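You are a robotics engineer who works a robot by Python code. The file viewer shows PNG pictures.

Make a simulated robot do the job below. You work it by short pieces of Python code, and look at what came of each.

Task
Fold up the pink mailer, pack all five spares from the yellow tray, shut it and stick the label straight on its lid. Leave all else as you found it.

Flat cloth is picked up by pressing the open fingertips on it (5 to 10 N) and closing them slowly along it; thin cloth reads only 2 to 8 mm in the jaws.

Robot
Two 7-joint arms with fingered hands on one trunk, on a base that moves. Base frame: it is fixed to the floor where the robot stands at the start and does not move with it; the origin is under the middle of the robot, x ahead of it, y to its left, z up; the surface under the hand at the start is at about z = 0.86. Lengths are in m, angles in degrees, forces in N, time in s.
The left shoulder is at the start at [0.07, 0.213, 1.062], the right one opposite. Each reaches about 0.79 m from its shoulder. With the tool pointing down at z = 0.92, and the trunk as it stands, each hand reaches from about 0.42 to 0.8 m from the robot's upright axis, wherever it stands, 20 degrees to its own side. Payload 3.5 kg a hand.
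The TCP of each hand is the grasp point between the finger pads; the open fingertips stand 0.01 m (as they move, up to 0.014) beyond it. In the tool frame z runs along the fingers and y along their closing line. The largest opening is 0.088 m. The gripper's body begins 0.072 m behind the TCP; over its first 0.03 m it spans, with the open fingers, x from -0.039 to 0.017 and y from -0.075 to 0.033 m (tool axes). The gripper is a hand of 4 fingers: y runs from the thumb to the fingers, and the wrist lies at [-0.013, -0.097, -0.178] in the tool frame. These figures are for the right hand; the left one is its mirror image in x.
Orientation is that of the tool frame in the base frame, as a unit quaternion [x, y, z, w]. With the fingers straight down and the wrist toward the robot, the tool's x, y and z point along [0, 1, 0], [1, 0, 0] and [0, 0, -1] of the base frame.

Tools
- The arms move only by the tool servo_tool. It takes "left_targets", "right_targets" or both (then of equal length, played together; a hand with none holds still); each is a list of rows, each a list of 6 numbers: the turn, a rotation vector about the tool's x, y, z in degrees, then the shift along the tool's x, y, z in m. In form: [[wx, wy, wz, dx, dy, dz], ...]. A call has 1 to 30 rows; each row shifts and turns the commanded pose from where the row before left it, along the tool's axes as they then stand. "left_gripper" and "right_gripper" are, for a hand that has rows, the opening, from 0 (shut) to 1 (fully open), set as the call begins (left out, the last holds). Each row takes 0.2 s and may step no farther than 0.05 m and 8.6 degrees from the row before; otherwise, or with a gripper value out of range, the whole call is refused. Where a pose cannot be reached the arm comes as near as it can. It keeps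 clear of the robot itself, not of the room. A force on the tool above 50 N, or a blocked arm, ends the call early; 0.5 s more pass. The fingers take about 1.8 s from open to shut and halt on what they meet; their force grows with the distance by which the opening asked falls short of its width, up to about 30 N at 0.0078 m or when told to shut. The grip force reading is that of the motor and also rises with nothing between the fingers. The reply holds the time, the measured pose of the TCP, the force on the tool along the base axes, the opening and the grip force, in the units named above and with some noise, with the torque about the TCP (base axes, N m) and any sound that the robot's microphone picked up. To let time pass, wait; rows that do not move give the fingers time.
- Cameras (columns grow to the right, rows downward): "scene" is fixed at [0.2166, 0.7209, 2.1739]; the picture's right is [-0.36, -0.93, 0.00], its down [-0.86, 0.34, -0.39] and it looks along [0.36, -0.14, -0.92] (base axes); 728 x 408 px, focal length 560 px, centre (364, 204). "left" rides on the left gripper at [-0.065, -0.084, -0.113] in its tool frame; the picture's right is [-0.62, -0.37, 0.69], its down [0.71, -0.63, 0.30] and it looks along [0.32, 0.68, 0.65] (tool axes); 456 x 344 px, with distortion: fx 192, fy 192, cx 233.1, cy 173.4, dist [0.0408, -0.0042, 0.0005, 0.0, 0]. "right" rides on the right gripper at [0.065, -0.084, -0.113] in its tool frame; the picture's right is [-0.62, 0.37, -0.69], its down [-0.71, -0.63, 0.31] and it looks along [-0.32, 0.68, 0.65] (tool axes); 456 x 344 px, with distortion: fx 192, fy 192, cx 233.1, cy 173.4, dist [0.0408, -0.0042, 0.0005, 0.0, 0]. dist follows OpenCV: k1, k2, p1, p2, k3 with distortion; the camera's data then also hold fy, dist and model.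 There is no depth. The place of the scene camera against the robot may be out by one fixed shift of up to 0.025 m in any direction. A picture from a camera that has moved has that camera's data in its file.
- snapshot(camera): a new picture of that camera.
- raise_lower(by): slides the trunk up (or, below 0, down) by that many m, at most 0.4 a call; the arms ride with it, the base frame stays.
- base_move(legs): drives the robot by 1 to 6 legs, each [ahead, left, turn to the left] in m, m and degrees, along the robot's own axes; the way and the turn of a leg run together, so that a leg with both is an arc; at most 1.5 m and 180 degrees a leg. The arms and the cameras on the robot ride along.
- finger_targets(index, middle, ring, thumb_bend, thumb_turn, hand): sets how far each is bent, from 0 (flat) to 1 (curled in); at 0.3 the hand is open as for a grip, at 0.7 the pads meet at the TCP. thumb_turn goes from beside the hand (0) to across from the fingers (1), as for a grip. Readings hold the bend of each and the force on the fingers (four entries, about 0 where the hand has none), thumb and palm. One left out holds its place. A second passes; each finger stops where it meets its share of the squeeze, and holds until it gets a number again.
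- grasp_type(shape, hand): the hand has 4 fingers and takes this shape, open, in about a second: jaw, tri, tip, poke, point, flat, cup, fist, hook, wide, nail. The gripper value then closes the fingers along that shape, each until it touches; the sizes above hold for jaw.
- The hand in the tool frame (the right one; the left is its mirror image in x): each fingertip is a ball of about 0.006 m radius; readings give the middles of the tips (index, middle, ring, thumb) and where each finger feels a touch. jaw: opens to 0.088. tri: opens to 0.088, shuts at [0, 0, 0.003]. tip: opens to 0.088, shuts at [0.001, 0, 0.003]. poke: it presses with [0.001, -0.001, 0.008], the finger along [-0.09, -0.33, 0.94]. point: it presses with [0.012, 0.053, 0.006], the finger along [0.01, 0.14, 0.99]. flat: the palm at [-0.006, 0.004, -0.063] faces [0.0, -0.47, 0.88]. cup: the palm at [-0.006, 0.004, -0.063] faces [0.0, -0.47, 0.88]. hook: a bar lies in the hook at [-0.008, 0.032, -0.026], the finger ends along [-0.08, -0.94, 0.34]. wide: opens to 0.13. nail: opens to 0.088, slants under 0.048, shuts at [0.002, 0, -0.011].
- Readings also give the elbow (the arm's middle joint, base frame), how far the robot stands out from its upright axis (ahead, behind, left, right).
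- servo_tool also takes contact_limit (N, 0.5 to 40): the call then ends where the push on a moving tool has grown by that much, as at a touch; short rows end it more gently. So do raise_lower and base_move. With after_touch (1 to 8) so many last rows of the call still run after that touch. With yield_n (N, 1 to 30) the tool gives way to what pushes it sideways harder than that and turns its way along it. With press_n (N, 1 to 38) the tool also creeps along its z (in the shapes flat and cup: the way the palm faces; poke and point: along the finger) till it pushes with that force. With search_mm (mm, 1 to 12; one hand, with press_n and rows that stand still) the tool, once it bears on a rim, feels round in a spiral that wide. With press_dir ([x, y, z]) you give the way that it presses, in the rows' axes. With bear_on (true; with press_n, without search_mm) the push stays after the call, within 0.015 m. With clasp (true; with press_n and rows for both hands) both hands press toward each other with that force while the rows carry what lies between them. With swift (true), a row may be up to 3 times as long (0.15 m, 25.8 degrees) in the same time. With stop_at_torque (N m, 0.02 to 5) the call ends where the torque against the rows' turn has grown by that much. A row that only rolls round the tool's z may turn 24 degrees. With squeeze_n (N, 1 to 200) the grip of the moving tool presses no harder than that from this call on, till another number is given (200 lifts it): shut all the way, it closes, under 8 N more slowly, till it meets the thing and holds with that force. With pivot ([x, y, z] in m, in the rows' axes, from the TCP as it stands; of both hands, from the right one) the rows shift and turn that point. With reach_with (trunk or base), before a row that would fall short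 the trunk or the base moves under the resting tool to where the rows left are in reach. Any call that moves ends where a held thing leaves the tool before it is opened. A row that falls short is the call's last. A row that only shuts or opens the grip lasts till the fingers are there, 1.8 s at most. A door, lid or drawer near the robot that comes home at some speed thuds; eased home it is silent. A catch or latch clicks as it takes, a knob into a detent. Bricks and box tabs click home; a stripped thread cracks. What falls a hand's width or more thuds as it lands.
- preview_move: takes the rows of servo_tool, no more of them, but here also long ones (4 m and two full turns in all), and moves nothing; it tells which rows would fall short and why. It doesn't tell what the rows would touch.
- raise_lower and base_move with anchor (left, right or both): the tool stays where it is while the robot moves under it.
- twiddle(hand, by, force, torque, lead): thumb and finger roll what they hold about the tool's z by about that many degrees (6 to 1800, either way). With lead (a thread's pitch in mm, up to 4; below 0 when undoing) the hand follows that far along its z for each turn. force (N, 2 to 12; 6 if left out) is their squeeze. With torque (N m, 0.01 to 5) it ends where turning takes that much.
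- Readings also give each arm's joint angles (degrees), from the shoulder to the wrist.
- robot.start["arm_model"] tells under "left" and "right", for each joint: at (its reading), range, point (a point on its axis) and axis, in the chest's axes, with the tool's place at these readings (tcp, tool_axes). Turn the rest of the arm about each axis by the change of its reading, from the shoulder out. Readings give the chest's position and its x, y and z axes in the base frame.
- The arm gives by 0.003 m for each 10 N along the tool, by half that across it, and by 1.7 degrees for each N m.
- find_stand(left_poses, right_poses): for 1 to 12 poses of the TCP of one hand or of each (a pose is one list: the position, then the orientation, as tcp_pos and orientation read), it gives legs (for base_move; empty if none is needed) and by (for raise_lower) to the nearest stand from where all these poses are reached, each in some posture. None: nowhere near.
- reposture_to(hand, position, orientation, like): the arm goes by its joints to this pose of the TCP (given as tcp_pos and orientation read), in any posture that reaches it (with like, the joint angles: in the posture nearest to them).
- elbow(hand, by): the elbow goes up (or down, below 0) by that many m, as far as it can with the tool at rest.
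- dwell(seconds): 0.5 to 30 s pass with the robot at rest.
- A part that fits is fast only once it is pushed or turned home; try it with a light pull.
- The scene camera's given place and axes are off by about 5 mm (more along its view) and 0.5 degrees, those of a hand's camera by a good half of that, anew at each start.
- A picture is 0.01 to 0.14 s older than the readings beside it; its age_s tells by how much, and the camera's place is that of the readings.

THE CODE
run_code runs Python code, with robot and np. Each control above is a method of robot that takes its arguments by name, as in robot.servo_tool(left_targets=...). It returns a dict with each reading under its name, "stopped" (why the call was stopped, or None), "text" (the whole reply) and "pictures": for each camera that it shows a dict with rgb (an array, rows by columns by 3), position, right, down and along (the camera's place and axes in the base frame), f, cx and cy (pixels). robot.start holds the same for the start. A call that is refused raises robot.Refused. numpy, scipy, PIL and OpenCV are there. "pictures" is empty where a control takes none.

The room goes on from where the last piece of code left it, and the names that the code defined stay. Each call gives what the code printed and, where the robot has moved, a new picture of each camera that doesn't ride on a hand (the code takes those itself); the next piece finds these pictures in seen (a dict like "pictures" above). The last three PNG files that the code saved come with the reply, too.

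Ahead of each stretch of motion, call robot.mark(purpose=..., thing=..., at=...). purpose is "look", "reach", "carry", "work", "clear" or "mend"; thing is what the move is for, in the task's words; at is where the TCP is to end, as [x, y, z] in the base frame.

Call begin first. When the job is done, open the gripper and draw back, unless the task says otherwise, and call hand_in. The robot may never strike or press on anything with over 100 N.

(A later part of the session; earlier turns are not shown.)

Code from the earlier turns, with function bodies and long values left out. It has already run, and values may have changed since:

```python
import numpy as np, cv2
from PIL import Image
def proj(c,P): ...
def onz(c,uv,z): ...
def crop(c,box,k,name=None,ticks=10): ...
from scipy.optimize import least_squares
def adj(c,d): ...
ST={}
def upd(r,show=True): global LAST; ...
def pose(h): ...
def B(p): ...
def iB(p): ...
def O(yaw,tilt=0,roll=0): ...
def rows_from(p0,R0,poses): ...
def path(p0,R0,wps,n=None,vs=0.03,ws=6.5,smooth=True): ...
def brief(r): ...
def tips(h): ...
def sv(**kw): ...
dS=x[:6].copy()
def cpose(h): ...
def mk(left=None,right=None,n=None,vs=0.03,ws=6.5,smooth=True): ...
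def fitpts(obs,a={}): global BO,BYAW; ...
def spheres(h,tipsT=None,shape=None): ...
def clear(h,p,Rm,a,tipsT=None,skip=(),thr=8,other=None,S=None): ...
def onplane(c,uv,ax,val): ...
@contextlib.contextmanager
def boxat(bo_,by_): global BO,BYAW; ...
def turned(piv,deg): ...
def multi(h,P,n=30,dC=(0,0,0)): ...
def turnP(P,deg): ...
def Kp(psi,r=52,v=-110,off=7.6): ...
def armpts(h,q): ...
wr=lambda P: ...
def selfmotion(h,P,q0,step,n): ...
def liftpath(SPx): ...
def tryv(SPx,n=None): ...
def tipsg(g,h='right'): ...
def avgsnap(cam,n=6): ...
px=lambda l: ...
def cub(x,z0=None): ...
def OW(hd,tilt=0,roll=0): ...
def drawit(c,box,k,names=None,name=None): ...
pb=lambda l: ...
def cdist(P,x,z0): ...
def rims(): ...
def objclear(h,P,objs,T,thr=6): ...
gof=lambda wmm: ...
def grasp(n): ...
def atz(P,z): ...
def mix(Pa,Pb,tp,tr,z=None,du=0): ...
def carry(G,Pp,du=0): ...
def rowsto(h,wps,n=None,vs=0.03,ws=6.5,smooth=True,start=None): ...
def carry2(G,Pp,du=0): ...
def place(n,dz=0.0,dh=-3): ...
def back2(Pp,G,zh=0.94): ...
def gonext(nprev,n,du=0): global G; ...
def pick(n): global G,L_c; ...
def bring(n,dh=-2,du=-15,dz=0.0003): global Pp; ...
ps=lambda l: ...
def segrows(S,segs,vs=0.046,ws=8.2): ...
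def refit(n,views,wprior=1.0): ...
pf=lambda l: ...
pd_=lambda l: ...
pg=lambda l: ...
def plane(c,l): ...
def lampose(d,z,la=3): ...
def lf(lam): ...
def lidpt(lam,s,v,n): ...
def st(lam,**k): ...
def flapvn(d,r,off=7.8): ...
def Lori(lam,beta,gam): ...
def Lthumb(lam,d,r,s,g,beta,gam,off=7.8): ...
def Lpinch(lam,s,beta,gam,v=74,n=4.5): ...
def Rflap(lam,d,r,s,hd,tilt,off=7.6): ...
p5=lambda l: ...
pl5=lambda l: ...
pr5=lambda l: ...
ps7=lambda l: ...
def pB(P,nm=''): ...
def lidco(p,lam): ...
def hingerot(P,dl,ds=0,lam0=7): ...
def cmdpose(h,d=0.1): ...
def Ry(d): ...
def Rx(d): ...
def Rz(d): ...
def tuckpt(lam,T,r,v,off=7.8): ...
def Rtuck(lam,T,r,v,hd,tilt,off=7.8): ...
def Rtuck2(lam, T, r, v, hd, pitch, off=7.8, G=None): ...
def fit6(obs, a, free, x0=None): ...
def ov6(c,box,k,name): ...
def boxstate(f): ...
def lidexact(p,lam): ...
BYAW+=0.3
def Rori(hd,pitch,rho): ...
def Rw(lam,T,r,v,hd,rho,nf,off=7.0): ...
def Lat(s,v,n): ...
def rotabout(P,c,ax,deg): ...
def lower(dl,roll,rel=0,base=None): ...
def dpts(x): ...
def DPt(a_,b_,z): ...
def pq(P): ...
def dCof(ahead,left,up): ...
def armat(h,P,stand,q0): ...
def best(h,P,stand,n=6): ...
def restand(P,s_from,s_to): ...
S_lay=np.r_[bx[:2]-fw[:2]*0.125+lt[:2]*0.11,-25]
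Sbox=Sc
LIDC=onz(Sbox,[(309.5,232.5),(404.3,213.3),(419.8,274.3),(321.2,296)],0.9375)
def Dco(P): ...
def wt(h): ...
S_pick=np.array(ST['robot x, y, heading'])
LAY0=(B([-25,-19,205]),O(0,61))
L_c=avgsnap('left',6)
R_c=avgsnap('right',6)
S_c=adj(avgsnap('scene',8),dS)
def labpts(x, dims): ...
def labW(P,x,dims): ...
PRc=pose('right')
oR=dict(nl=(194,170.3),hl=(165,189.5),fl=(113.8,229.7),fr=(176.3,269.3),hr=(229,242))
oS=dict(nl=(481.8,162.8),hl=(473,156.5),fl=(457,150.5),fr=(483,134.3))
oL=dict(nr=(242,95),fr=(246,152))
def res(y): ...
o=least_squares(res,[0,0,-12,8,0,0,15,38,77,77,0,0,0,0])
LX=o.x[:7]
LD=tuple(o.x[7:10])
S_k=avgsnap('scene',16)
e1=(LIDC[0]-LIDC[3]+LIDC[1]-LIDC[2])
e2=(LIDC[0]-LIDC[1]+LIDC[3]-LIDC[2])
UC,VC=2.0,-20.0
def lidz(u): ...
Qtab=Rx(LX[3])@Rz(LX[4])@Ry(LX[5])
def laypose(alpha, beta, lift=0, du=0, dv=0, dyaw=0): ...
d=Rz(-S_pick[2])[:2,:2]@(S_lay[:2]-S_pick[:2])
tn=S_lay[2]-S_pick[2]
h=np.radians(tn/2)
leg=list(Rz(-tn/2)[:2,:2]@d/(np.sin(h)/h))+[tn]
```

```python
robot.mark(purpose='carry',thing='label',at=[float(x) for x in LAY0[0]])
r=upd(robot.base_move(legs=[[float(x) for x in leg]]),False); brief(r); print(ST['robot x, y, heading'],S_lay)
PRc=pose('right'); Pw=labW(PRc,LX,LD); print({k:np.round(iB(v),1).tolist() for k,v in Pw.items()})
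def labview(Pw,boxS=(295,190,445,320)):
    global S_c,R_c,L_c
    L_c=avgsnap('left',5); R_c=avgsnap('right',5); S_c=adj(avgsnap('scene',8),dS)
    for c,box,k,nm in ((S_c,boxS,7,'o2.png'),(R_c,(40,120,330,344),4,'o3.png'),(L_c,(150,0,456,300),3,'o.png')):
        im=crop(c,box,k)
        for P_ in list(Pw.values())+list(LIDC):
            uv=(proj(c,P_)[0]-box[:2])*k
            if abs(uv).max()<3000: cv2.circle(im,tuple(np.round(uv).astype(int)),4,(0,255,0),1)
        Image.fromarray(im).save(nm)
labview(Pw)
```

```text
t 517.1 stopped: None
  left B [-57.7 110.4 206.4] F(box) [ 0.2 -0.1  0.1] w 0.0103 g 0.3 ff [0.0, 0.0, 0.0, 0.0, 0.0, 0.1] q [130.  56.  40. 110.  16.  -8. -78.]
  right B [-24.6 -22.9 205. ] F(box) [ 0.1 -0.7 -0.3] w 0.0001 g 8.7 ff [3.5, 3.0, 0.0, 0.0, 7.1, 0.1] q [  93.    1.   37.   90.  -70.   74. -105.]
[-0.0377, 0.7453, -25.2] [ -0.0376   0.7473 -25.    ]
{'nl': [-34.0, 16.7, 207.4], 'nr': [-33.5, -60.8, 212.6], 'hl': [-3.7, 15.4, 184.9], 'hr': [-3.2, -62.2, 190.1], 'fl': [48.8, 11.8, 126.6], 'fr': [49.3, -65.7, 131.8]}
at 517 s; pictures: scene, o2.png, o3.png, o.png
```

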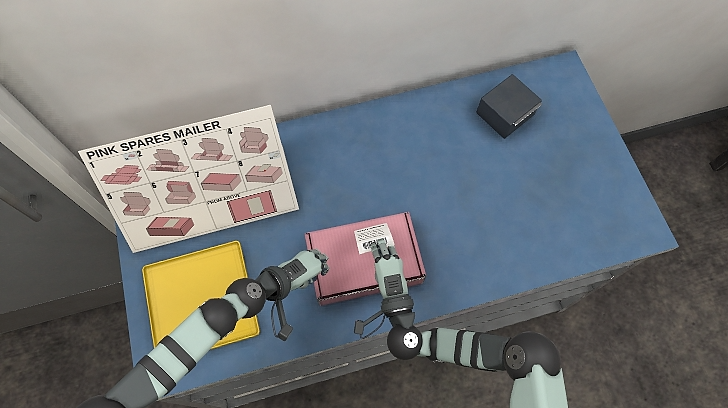

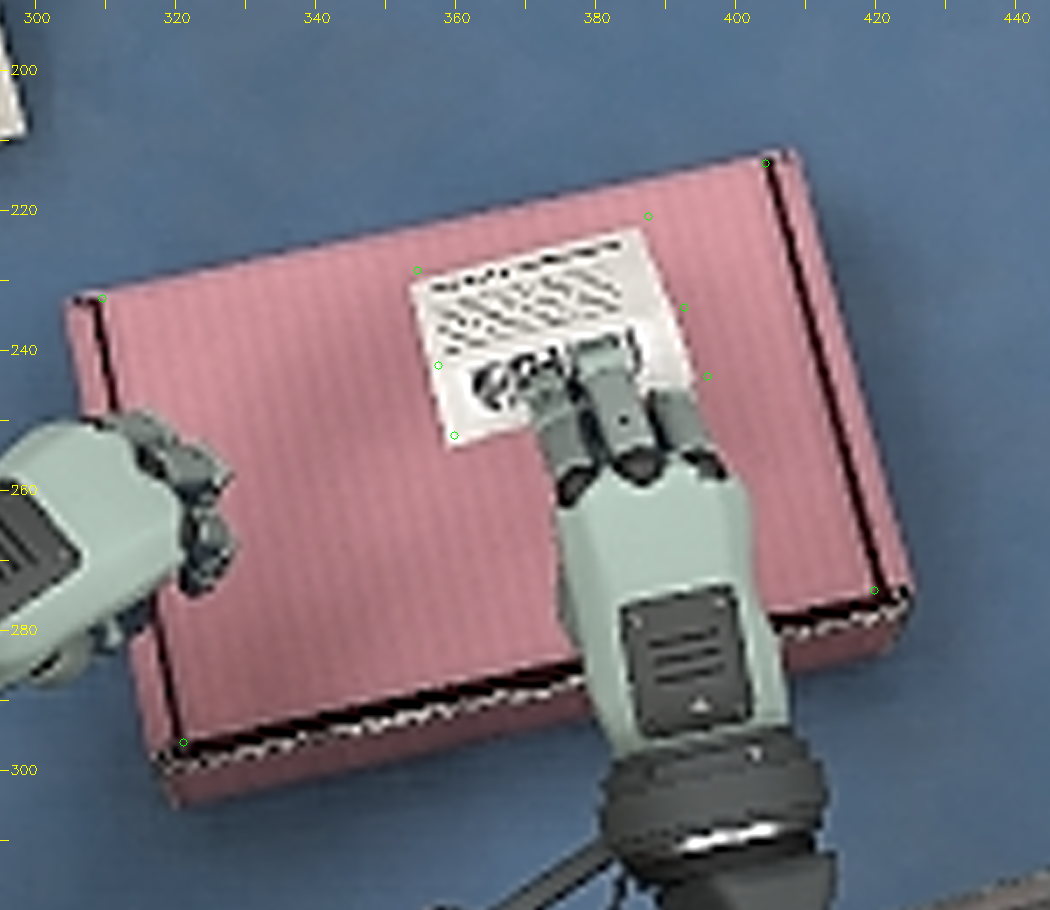

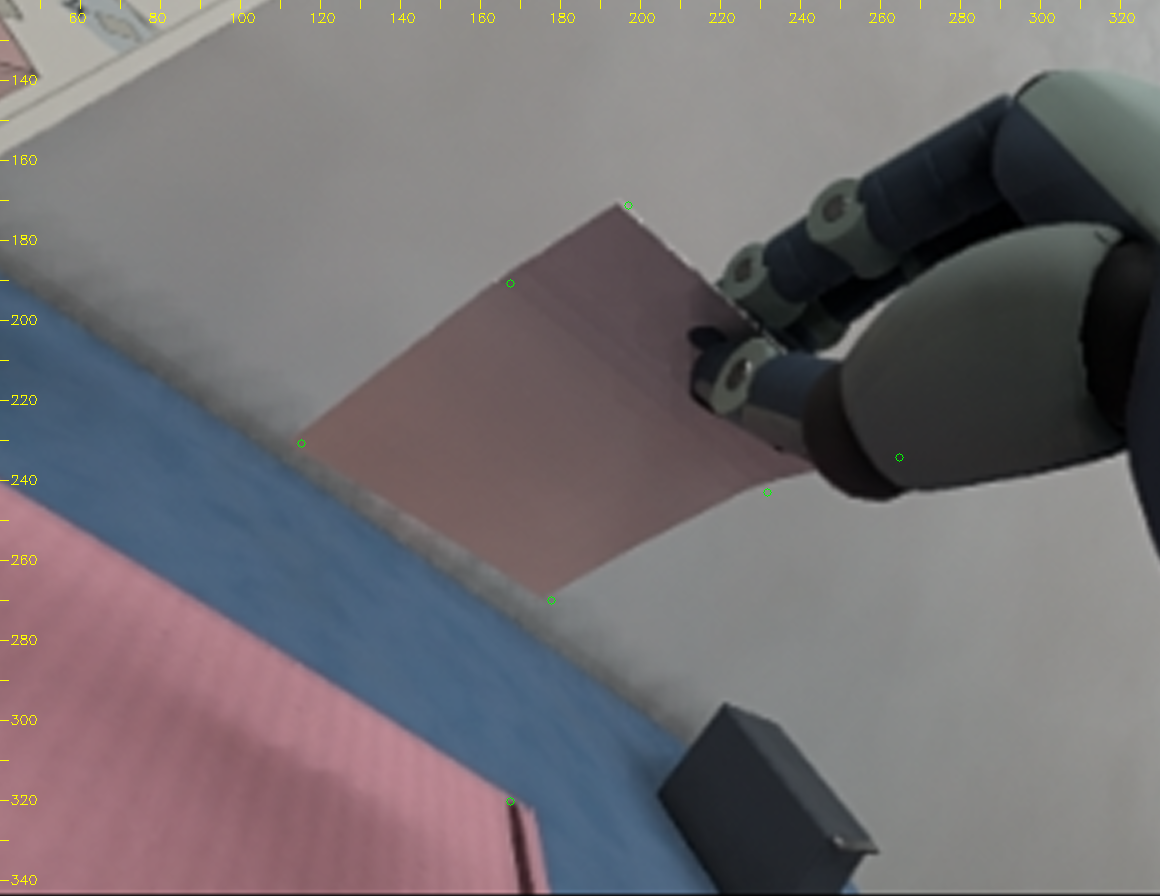

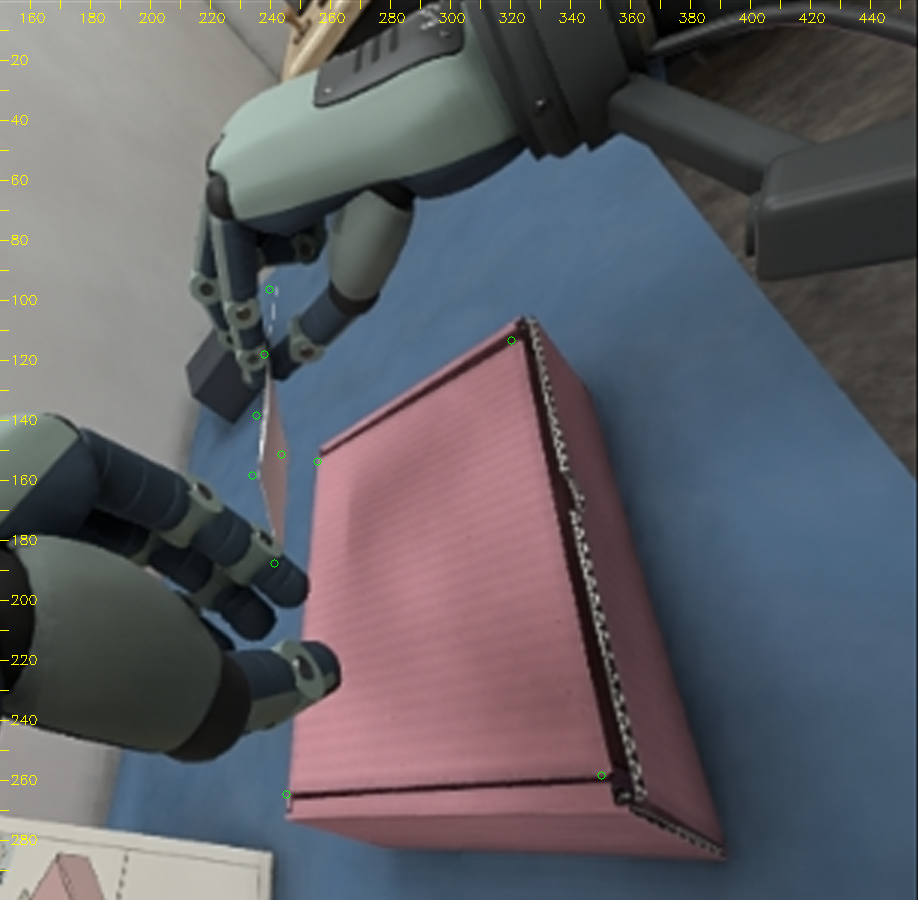

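```python
DU,DV=1.5,-1.5
P1=laypose(37,48,12,DU,DV); CR=cmdpose('right')
LP1=(B([35,95,140]),O(-75,12))
m=mk([LP1],[P1],vs=0.02,ws=4); print(len(m['left_targets']),robot.preview_move(**m)['text'])
robot.mark(purpose='carry',thing='label',at=[float(x) for x in P1[0]])
m['right_targets']=rows_from(*CR,path(*CR,[P1],len(m['left_targets'])))
t=robot.preview_move(**m)['text']; assert 'every row is in reach' in t
r=sv(**m)
PRc=pose('right'); Pw=labW(PRc,LX,LD); print({k:np.round(iB(v),1).tolist() for k,v in Pw.items()}); labview(Pw)
```

```text
7 every row is in reach
left fingertips at the last pose, as now bent (base frame): [[0.611, 0.643, 1.003], [0.625, 0.644, 1.003], [0.639, 0.645, 1.006], [0.614, 0.666, 0.998]]
right fingertips at the last pose, as now bent (base frame): [[0.555, 0.554, 1.028], [0.552, 0.539, 1.027], [0.496, 0.534, 1.05], [0.548, 0.548, 1.021]]
t 519.5 stopped: None
  left B [ 35.8  93.4 140.7] F(box) [ 0.6 -0.4  0.2] w 0.0103 g 0.1 ff [0.0, 0.1, 0.0, 0.1, 0.0, 0.1] q [108.  37.  42.  69.   2. -35. -85.]
  right B [-11.9 -21.3 164.6] F(box) [-0.6  0.7  0.7] w 0.0001 g 9.4 ff [3.5, 3.0, 0.0, 0.0, 7.3, 0.0] q [ 86.   0.  38.  81. -66.  70. -98.]
  > left joints allow a turn about the tool's z of: [40.0, -140.0]
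  > right joints allow a turn about the tool's z of: [120.0, -130.0]
{'nl': [-21.3, 18.0, 169.7], 'nr': [-20.7, -59.7, 169.8], 'hl': [8.7, 18.3, 146.9], 'hr': [9.4, -59.5, 147.0], 'fl': [60.7, 18.6, 88.0], 'fr': [61.4, -59.1, 88.1]}
at 520 s; pictures: scene, o2.png, o3.png, o.png
```

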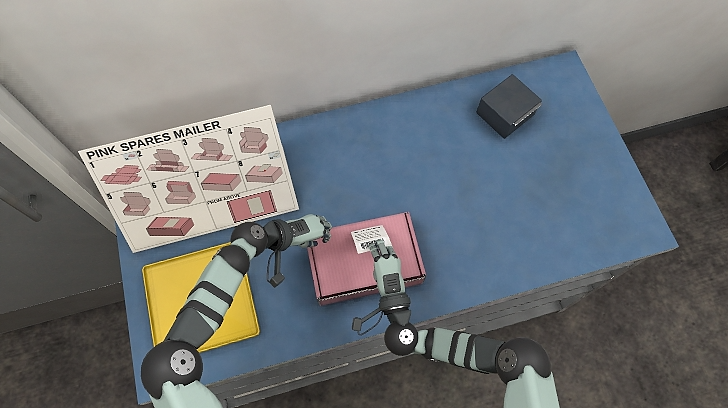

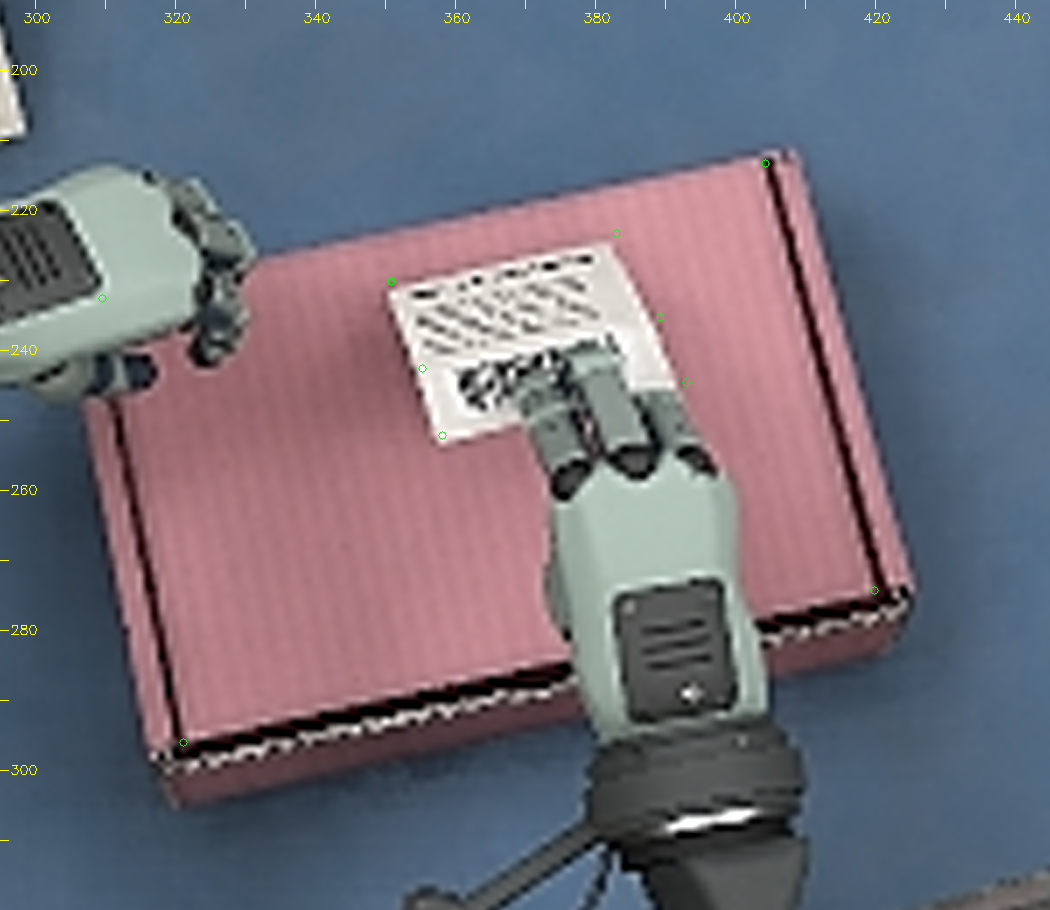

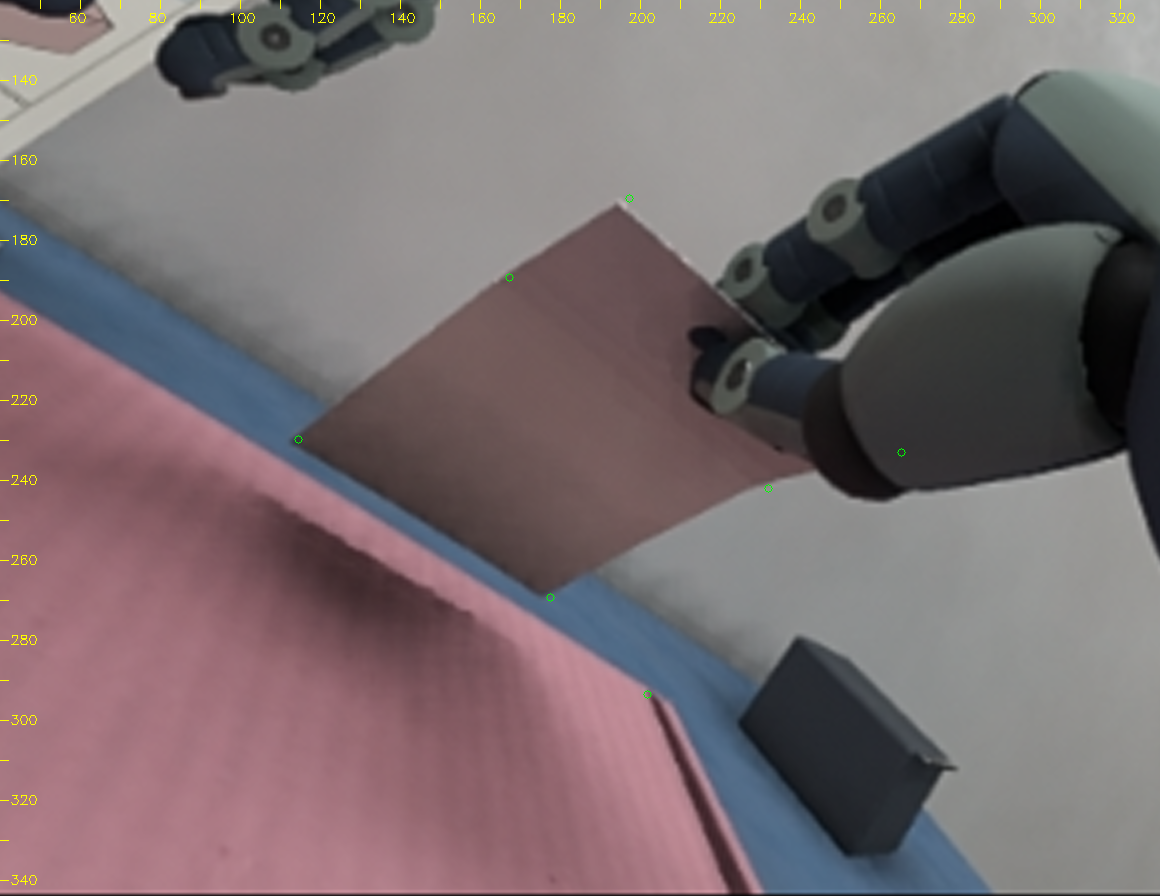

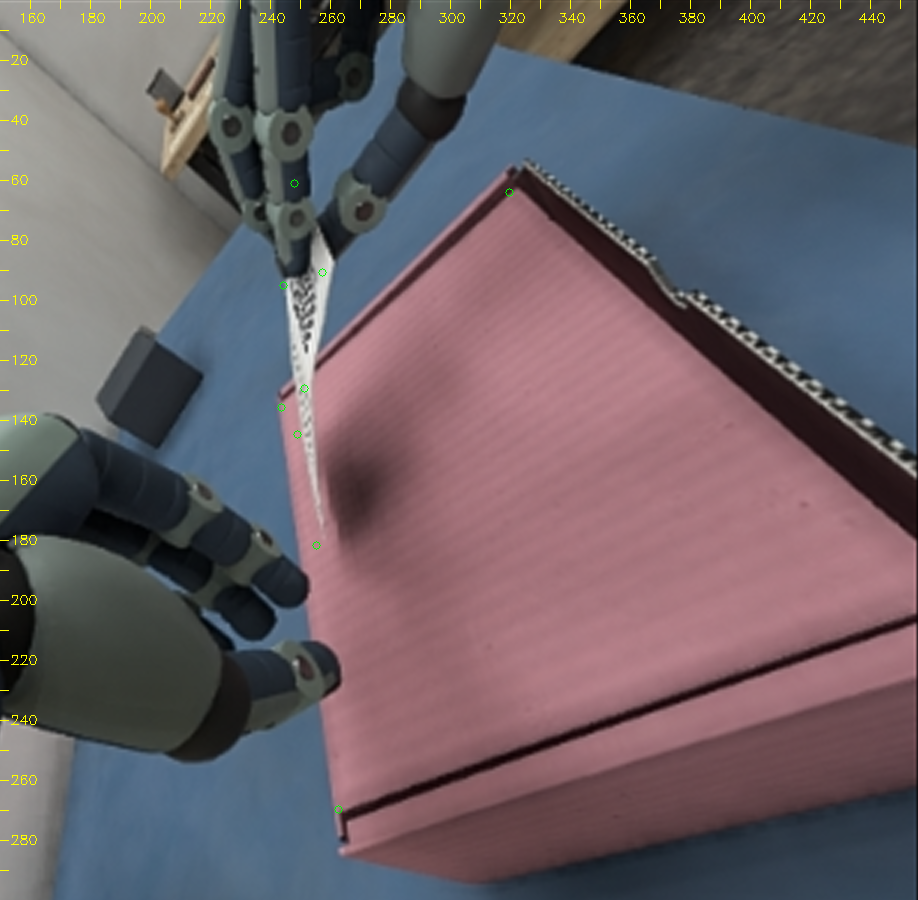

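```python
def hh(PL_,PR_,TL=None,TR_=None):
    C1,r1_,n1=spheres('right',TR_); C2,r2_,n2=spheres('left',TL); P1=PR_[0]+C1@PR_[1].T; P2=PL_[0]+C2@PL_[1].T
    D=np.linalg.norm(P1[:,None]-P2[None],axis=2)*1000-r1_[:,None]-r2_[None]; i,j=np.unravel_index(D.argmin(),D.shape); return round(D.min()),n1[i],n2[j]
DU,DV=2.5,-2.0
PRs=[laypose(al,be,lf_,DU,DV) for al,be,lf_ in ((37,48,8),(37,48,2),(38,44,0),(40,37,0),(43,29,0),(46,21,0),(49,13,0),(52,6,0),(54,1.5,0),(55,-0.5,0))]
GL=0.3; TLg=tipsg(GL,'left')
LPa=(B([30,-19,99]),O(-82,1)); CL=cpose('left')
PLs=path(*CL,[(B([33,45,128]),O(-80,6)),LPa],10)
for pl,pr in zip(PLs,PRs): print(np.round(iB(pr[0])),np.round(iB(pl[0])),hh(pl,pr,TLg),clear('right',*pr,st(91,dL=100,dR=89,T=83),thr=14))
print(np.round(iB(LPa[0]+TLg@LPa[1].T)))
m=dict(left_targets=rows_from(*CL,PLs),right_targets=rows_from(*cmdpose('right'),PRs)); print(robot.preview_move(**m)['text'])
```

```text
[-11. -23. 160.] [ 35.  88. 139.] (72, 'f0', 'f0') {}
[-11. -23. 154.] [ 34.  75. 136.] (61, 'f0', 'f0') {}
[-15. -23. 148.] [ 34.  62. 132.] (52, 'f0', 'f0') {}
[-20. -23. 142.] [ 33.  49. 129.] (47, 'f0', 'f0') {}
[-25. -23. 134.] [ 33.  36. 124.] (46, 'f0', 'f0') {}
[-29. -23. 125.] [ 32.  24. 119.] (46, 'f1', 'f0') {}
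[-31. -23. 115.] [ 31.  12. 113.] (43, 'f1', 'f0') {}
[-31. -23. 106.] [ 31.  -1. 107.] (40, 'f1', 'f0') {}
[-31. -23. 101.] [ 30. -13. 102.] (40, 'f1', 'f0') {}
[-30. -23.  98.] [ 30. -19.  99.] (41, 'f1', 'f0') {'lid:th': 13}
[[ 29. -46.  97.]
 [ 43. -45.  96.]
 [ 56. -42. 100.]
 [ 26.   7.  96.]]
every row is in reach
left fingertips at the last pose, as now bent (base frame): [[0.586, 0.533, 0.959], [0.6, 0.532, 0.959], [0.614, 0.531, 0.962], [0.592, 0.555, 0.958]]
right fingertips at the last pose, as now bent (base frame): [[0.536, 0.557, 0.961], [0.534, 0.542, 0.961], [0.487, 0.536, 0.999], [0.528, 0.551, 0.956]]
at 520 s; pictures: scene
```

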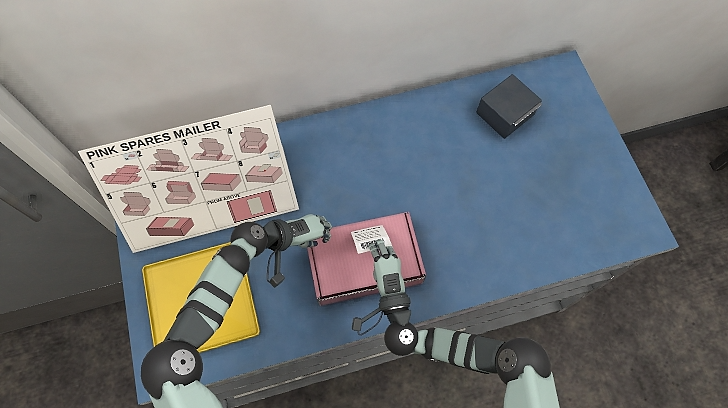

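```python
robot.mark(purpose='carry',thing='label (lay it on the lid)',at=[float(x) for x in PRs[-1][0]])
r=sv(right_targets=m['right_targets'])
PRc=pose('right'); LX2=LX.copy(); LX2[6]=-55.5; Pw=labW(PRc,LX2,LD); print({k:np.round(iB(v),1).tolist() for k,v in Pw.items()}); labview(Pw)
print(ST['right_fingertips'],ST.get('right_touch'))
```

```text
t 521.8 stopped: None
  left B [ 35.8  93.6 140.7] F(box) [ 0.1 -0.4 -1. ] w 0.0103 g 0.0 ff [0.0, 0.1, 0.0, 0.0, 0.0, 0.0] q [108.  37.  42.  69.   2. -35. -85.]
  right B [-29.7 -22.5  99.3] F(box) [-0.7 -0.   0.6] w 0.0001 g 8.4 ff [3.4, 3.0, 0.0, 0.0, 7.0, 0.1] q [ 78.  11.  59.  89. -34.  65. -92.]
  > right joints allow a turn about the tool's z of: [110.0, -160.0]
{'nl': [-36.8, 16.9, 106.9], 'nr': [-36.9, -60.8, 107.0], 'hl': [-15.2, 16.8, 76.0], 'hr': [-15.2, -60.9, 76.1], 'fl': [63.4, 16.7, 76.7], 'fr': [63.3, -61.0, 76.8]}
[[0.0077, 0.0013, 0.003], [-0.0068, 0.0033, 0.0033], [-0.0203, -0.0026, -0.0563], [-0.0005, -0.0058, 0.0015]] [[0.0068, -0.0029, 0.0031], [-0.0082, -0.0007, 0.0019], None, [-0.0006, -0.0024, 0.0015]]
at 522 s; pictures: scene, o2.png, o3.png, o.png
```

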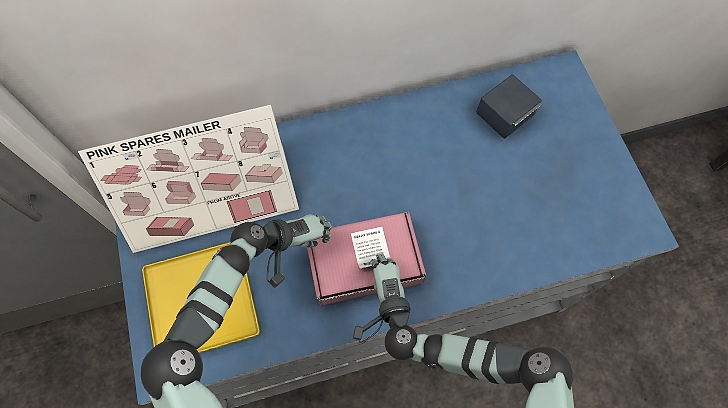

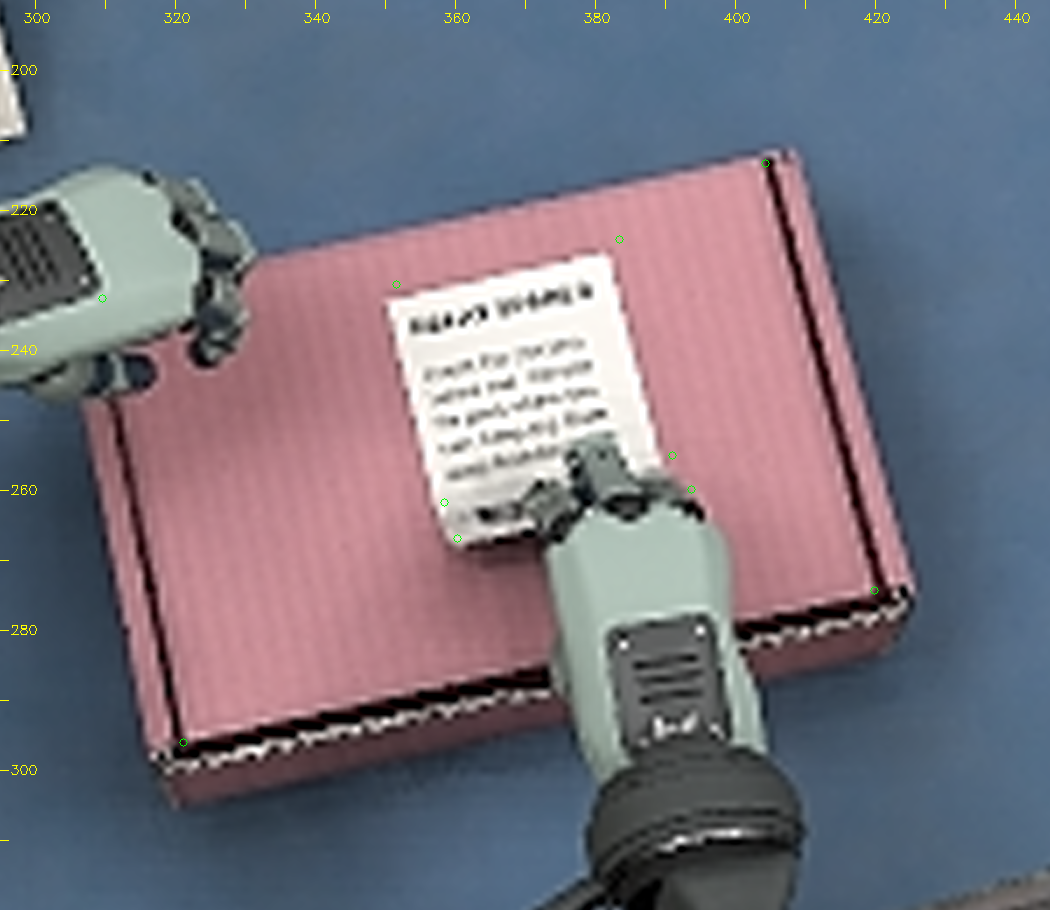

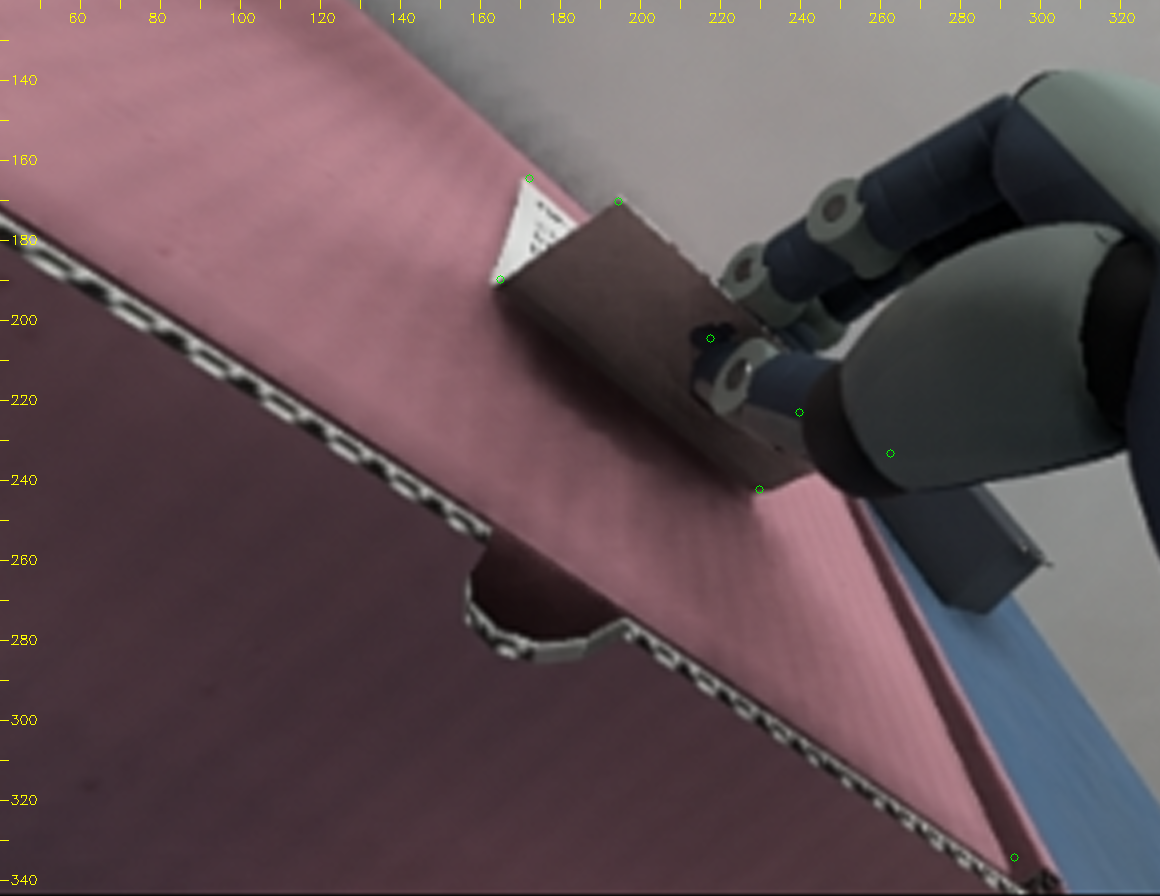

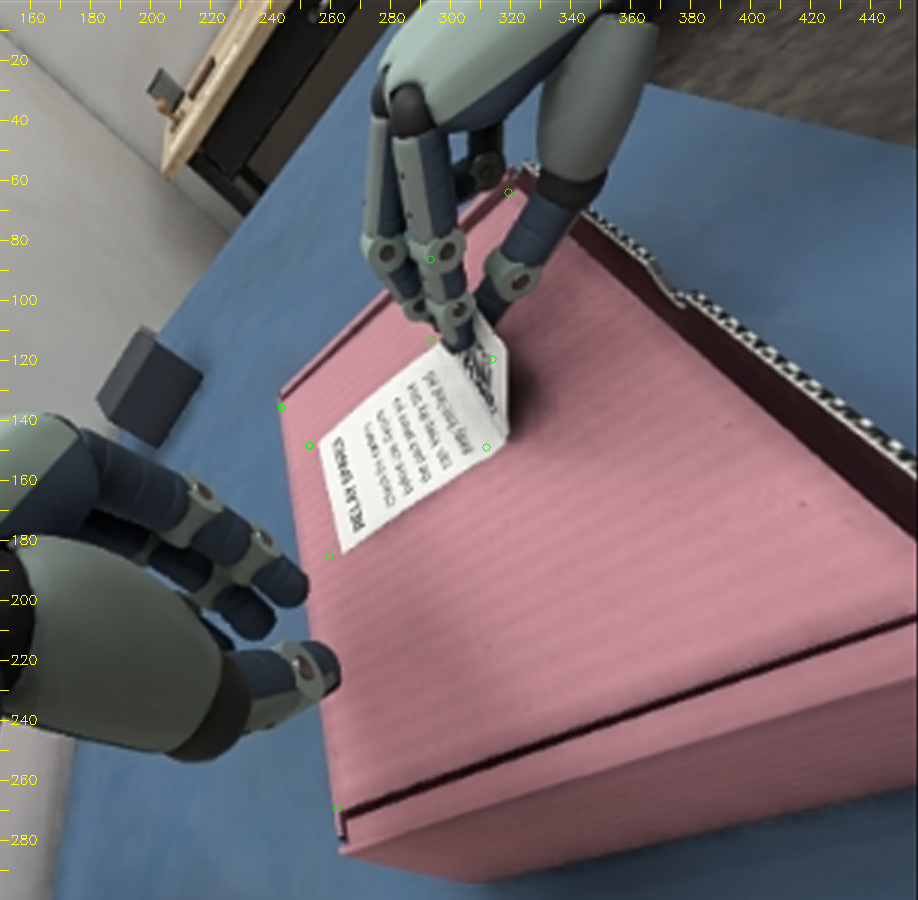

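```python
def edgefit(c,z,p0,p1,n=25,half=6.0,ch=1):
    # finds the strongest brightness step across the segment p0-p1 (box mm) and returns the fitted line's angle and offset
    img=c['rgb'][:,:,ch].astype(np.float32); p0=np.array(p0,float); p1=np.array(p1,float); d=(p1-p0)/np.linalg.norm(p1-p0); nr=np.array([-d[1],d[0]])
    ts=np.linspace(0,1,n); ss=np.arange(-half,half+.01,0.25); out=[]
    for t in ts:
        P=p0+(p1-p0)*t+ss[:,None]*nr; uv=proj(c,B(np.c_[P,np.full(len(P),z)])).astype(np.float32)
        v=cv2.remap(img,uv[:,0][None],uv[:,1][None],cv2.INTER_CUBIC)[0]; g=np.abs(np.gradient(v)); g=np.maximum(g-0.4*g.max(),0); out.append((g*ss).sum()/g.sum())
    k,b=np.polyfit(ts*np.linalg.norm(p1-p0),out,1); mid=(p0+p1)/2+nr*np.mean(out)
    return round(float(np.degrees(np.arctan(k))),2),np.round(mid,1).tolist()
print(np.round(iB(onz(S_c,[(350,233),(381.8,226),(357,263.5)],0.863+0.0755)),1))
print('label far',edgefit(S_c,76,(58,12),(58,-50)),'left',edgefit(S_c,75.5,(-12,20),(52,20)),'right',edgefit(S_c,75.5,(-8,-58),(52,-58)))
print('lid back',edgefit(S_c,76.5,(82,60),(82,-105),ch=0),'front',edgefit(S_c,73,(-75,105),(-75,10),half=4,ch=0),'right',edgefit(S_c,75,(-60,-116),(70,-116),half=3,ch=0))
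```

```text
[[ 58.6  21.5  75.5]
 [ 59.8 -56.3  75.5]
 [-18.4  20.9  75.5]]
label far (0.95, [59.1, -19.0]) left (-0.4, [20.0, 19.9]) right (0.62, [22.0, -56.3])
lid back (0.13, [82.4, -22.5]) front (0.3, [-75.6, 57.5]) right (-0.03, [5.0, -116.6])
at 522 s; pictures: none, as the robot has not moved
```

```python
LPa=(B([20,-18,92]),O(-84,1)); CL=cmdpose('left')
W=[(B([25,25,120]),O(-81,4)),(B([21,-16,102]),O(-84,1)),LPa]
print([hh(P,pose('right'),TLg) for P in path(*CL,W,6)])
rows=rowsto('left',W,vs=0.02,ws=4,start=CL); t=robot.preview_move(left_targets=rows)['text']; assert 'every row is in reach' in t,t
robot.mark(purpose='reach',thing='label (press it on)',at=[float(x) for x in LPa[0]])
r=sv(left_targets=rows,left_gripper=GL)
robot.mark(purpose='work',thing='label (press it on)',at=[float(x) for x in LPa[0]-[0,0,0.008]])
r=sv(left_targets=[[0,0,0,0,0,0]]*6,press_n=10,bear_on=True)
print(np.round(tips('left'),1),ST.get('left_touch'))
labview(Pw)
```

```text
[(87, 'f0', 'f0'), (65, 'f0', 'f0'), (47, 'f0', 'f0'), (32, 'f1', 'f0'), (29, 'f1', 'f0'), (32, 'f1', 'f0')]
t 523.8 stopped: None
  left B [ 21.1 -18.7  91.3] F(box) [-0.  -0.3 -0.1] w 0.0372 g 0.1 ff [0.0, 0.1, 0.1, 0.0, 0.1, 0.1] q [ 99.  12.  40.  48.   6. -43. -81.]
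  right B [-29.8 -23.   99.3] F(box) [-0.4  0.7 -0.2] w 0.0001 g 8.7 ff [3.4, 3.1, 0.0, 0.0, 7.0, 0.1] q [ 78.  11.  59.  89. -34.  65. -92.]
  > left joints allow a turn about the tool's z of: [10.0, -110.0]
t 525.2 stopped: None
  left B [ 22.2 -18.4  83.2] F(box) [-0.9 -0.1  9. ] w 0.0381 g 0.1 ff [0.4, 0.3, 0.0, 0.0, 8.2, 0.1] q [ 98.  11.  39.  47.   5. -42. -81.]
  right B [-30.8 -22.8  98.1] F(box) [ 1.3  1.8 -1.6] w 0.0001 g 8.7 ff [3.6, 3.6, 0.0, 0.0, 6.4, 0.0] q [ 78.  11.  59.  89. -34.  65. -92.]
  > left joints allow a turn about the tool's z of: [10.0, -110.0]
[[ 19.4 -44.5  80.3]
 [ 34.  -42.2  80.4]
 [ 47.9 -41.1  83.6]
 [ 19.7   7.6  81.3]] [None, None, None, [-0.0024, -0.0288, 0.0098]]
at 525 s; pictures: scene, o2.png, o3.png, o.png
```

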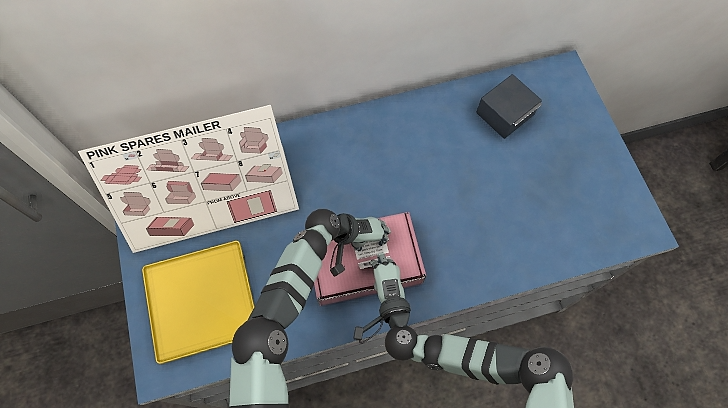

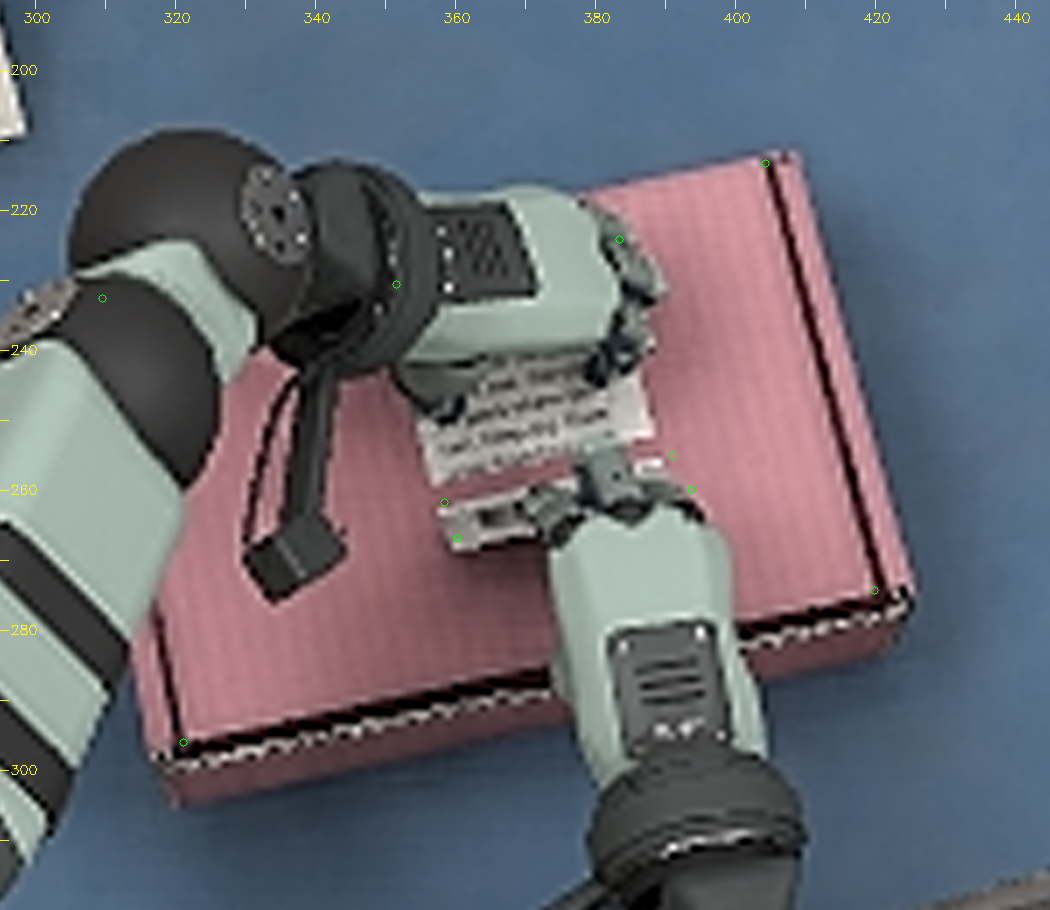

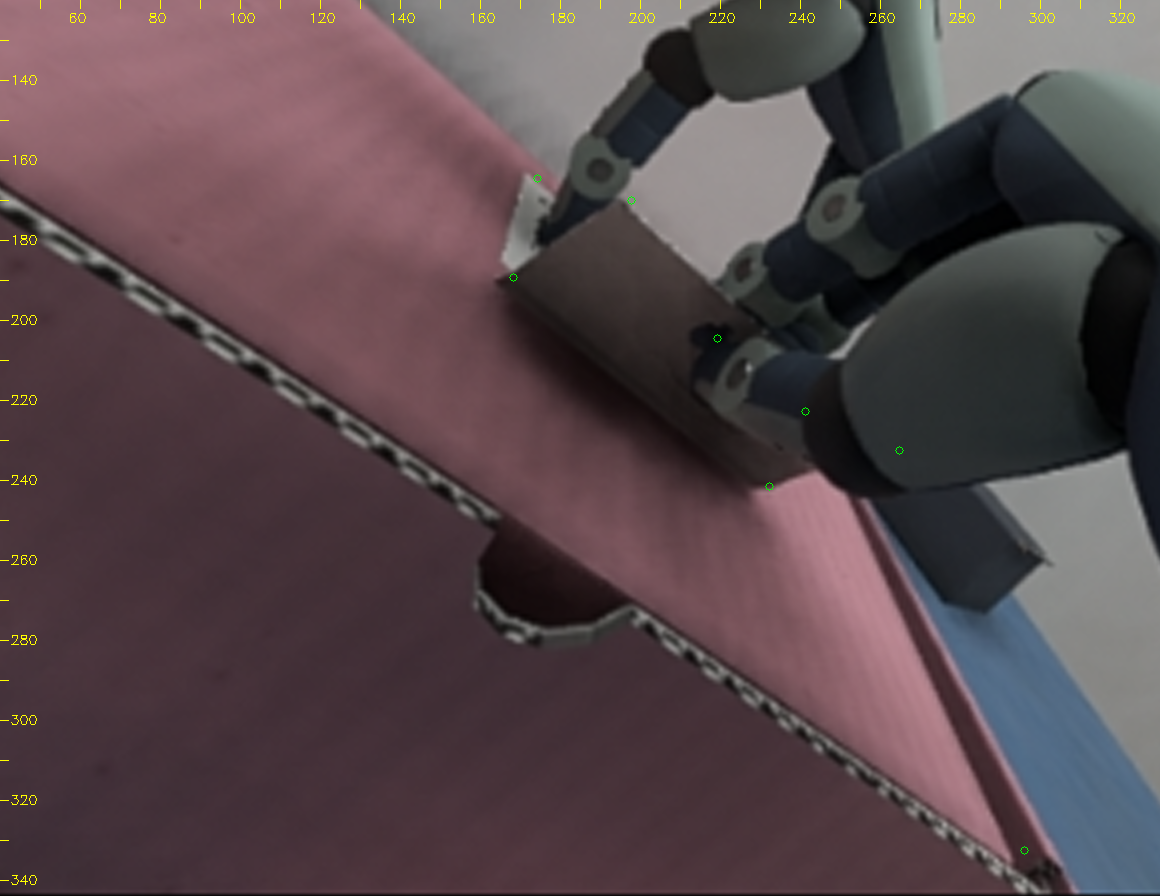

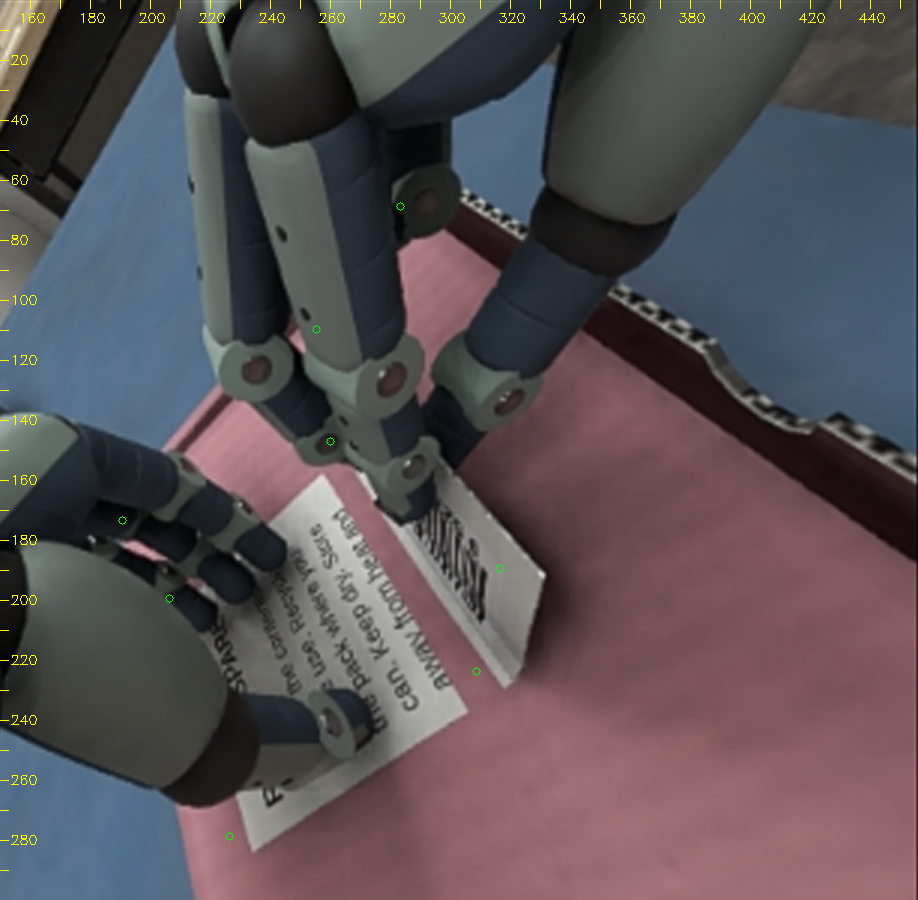

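```python
CR=cmdpose('right'); zt=CR[1][:,2]
Ps=[(CR[0]-zt*d/1000+[0,0,u_/1000],CR[1]) for d,u_ in ((0,0.5),(1,1),(6,1),(16,1),(30,1),(46,1))]
W2=(B([-115,-45,175]),O(8,42))
Ps+=path(*Ps[-1],[W2],3,smooth=False)
rows=rows_from(*CR,Ps); t=robot.preview_move(right_targets=rows)['text']; assert 'every row is in reach' in t,t
robot.mark(purpose='clear',thing='label',at=[float(x) for x in W2[0]])
r=sv(right_targets=rows,right_gripper=0.14,squeeze_n=200)
L_c=avgsnap('left',5); R_c=avgsnap('right',5); S_c=adj(avgsnap('scene',8),dS)
crop(S_c,(320,200,440,310),8,'o2.png'); crop(L_c,(190,90,430,310),5,'o.png'); crop(R_c,(60,140,260,320),5,'o3.png')
```

```text
t 529.0 stopped: None
  left B [ 22.7 -18.9  87.8] F(box) [ 3.9 -1.4  9.1] w 0.039 g 0.1 ff [0.0, 0.0, 0.1, 0.2, 9.7, 0.1] q [ 98.  11.  39.  47.   6. -43. -81.]
  right B [-114.   -44.   174.2] F(box) [ 0.5  0.6 -0.6] w 0.0132 g 0.2 ff [0.0, 0.0, 0.0, 0.0, 0.1, 0.0] q [  94.   26.   51.  120.  -41.   64. -102.]
  > right joints allow a turn about the tool's z of: [70.0, -170.0]
at 529 s; pictures: scene, o2.png, o.png, o3.png
```

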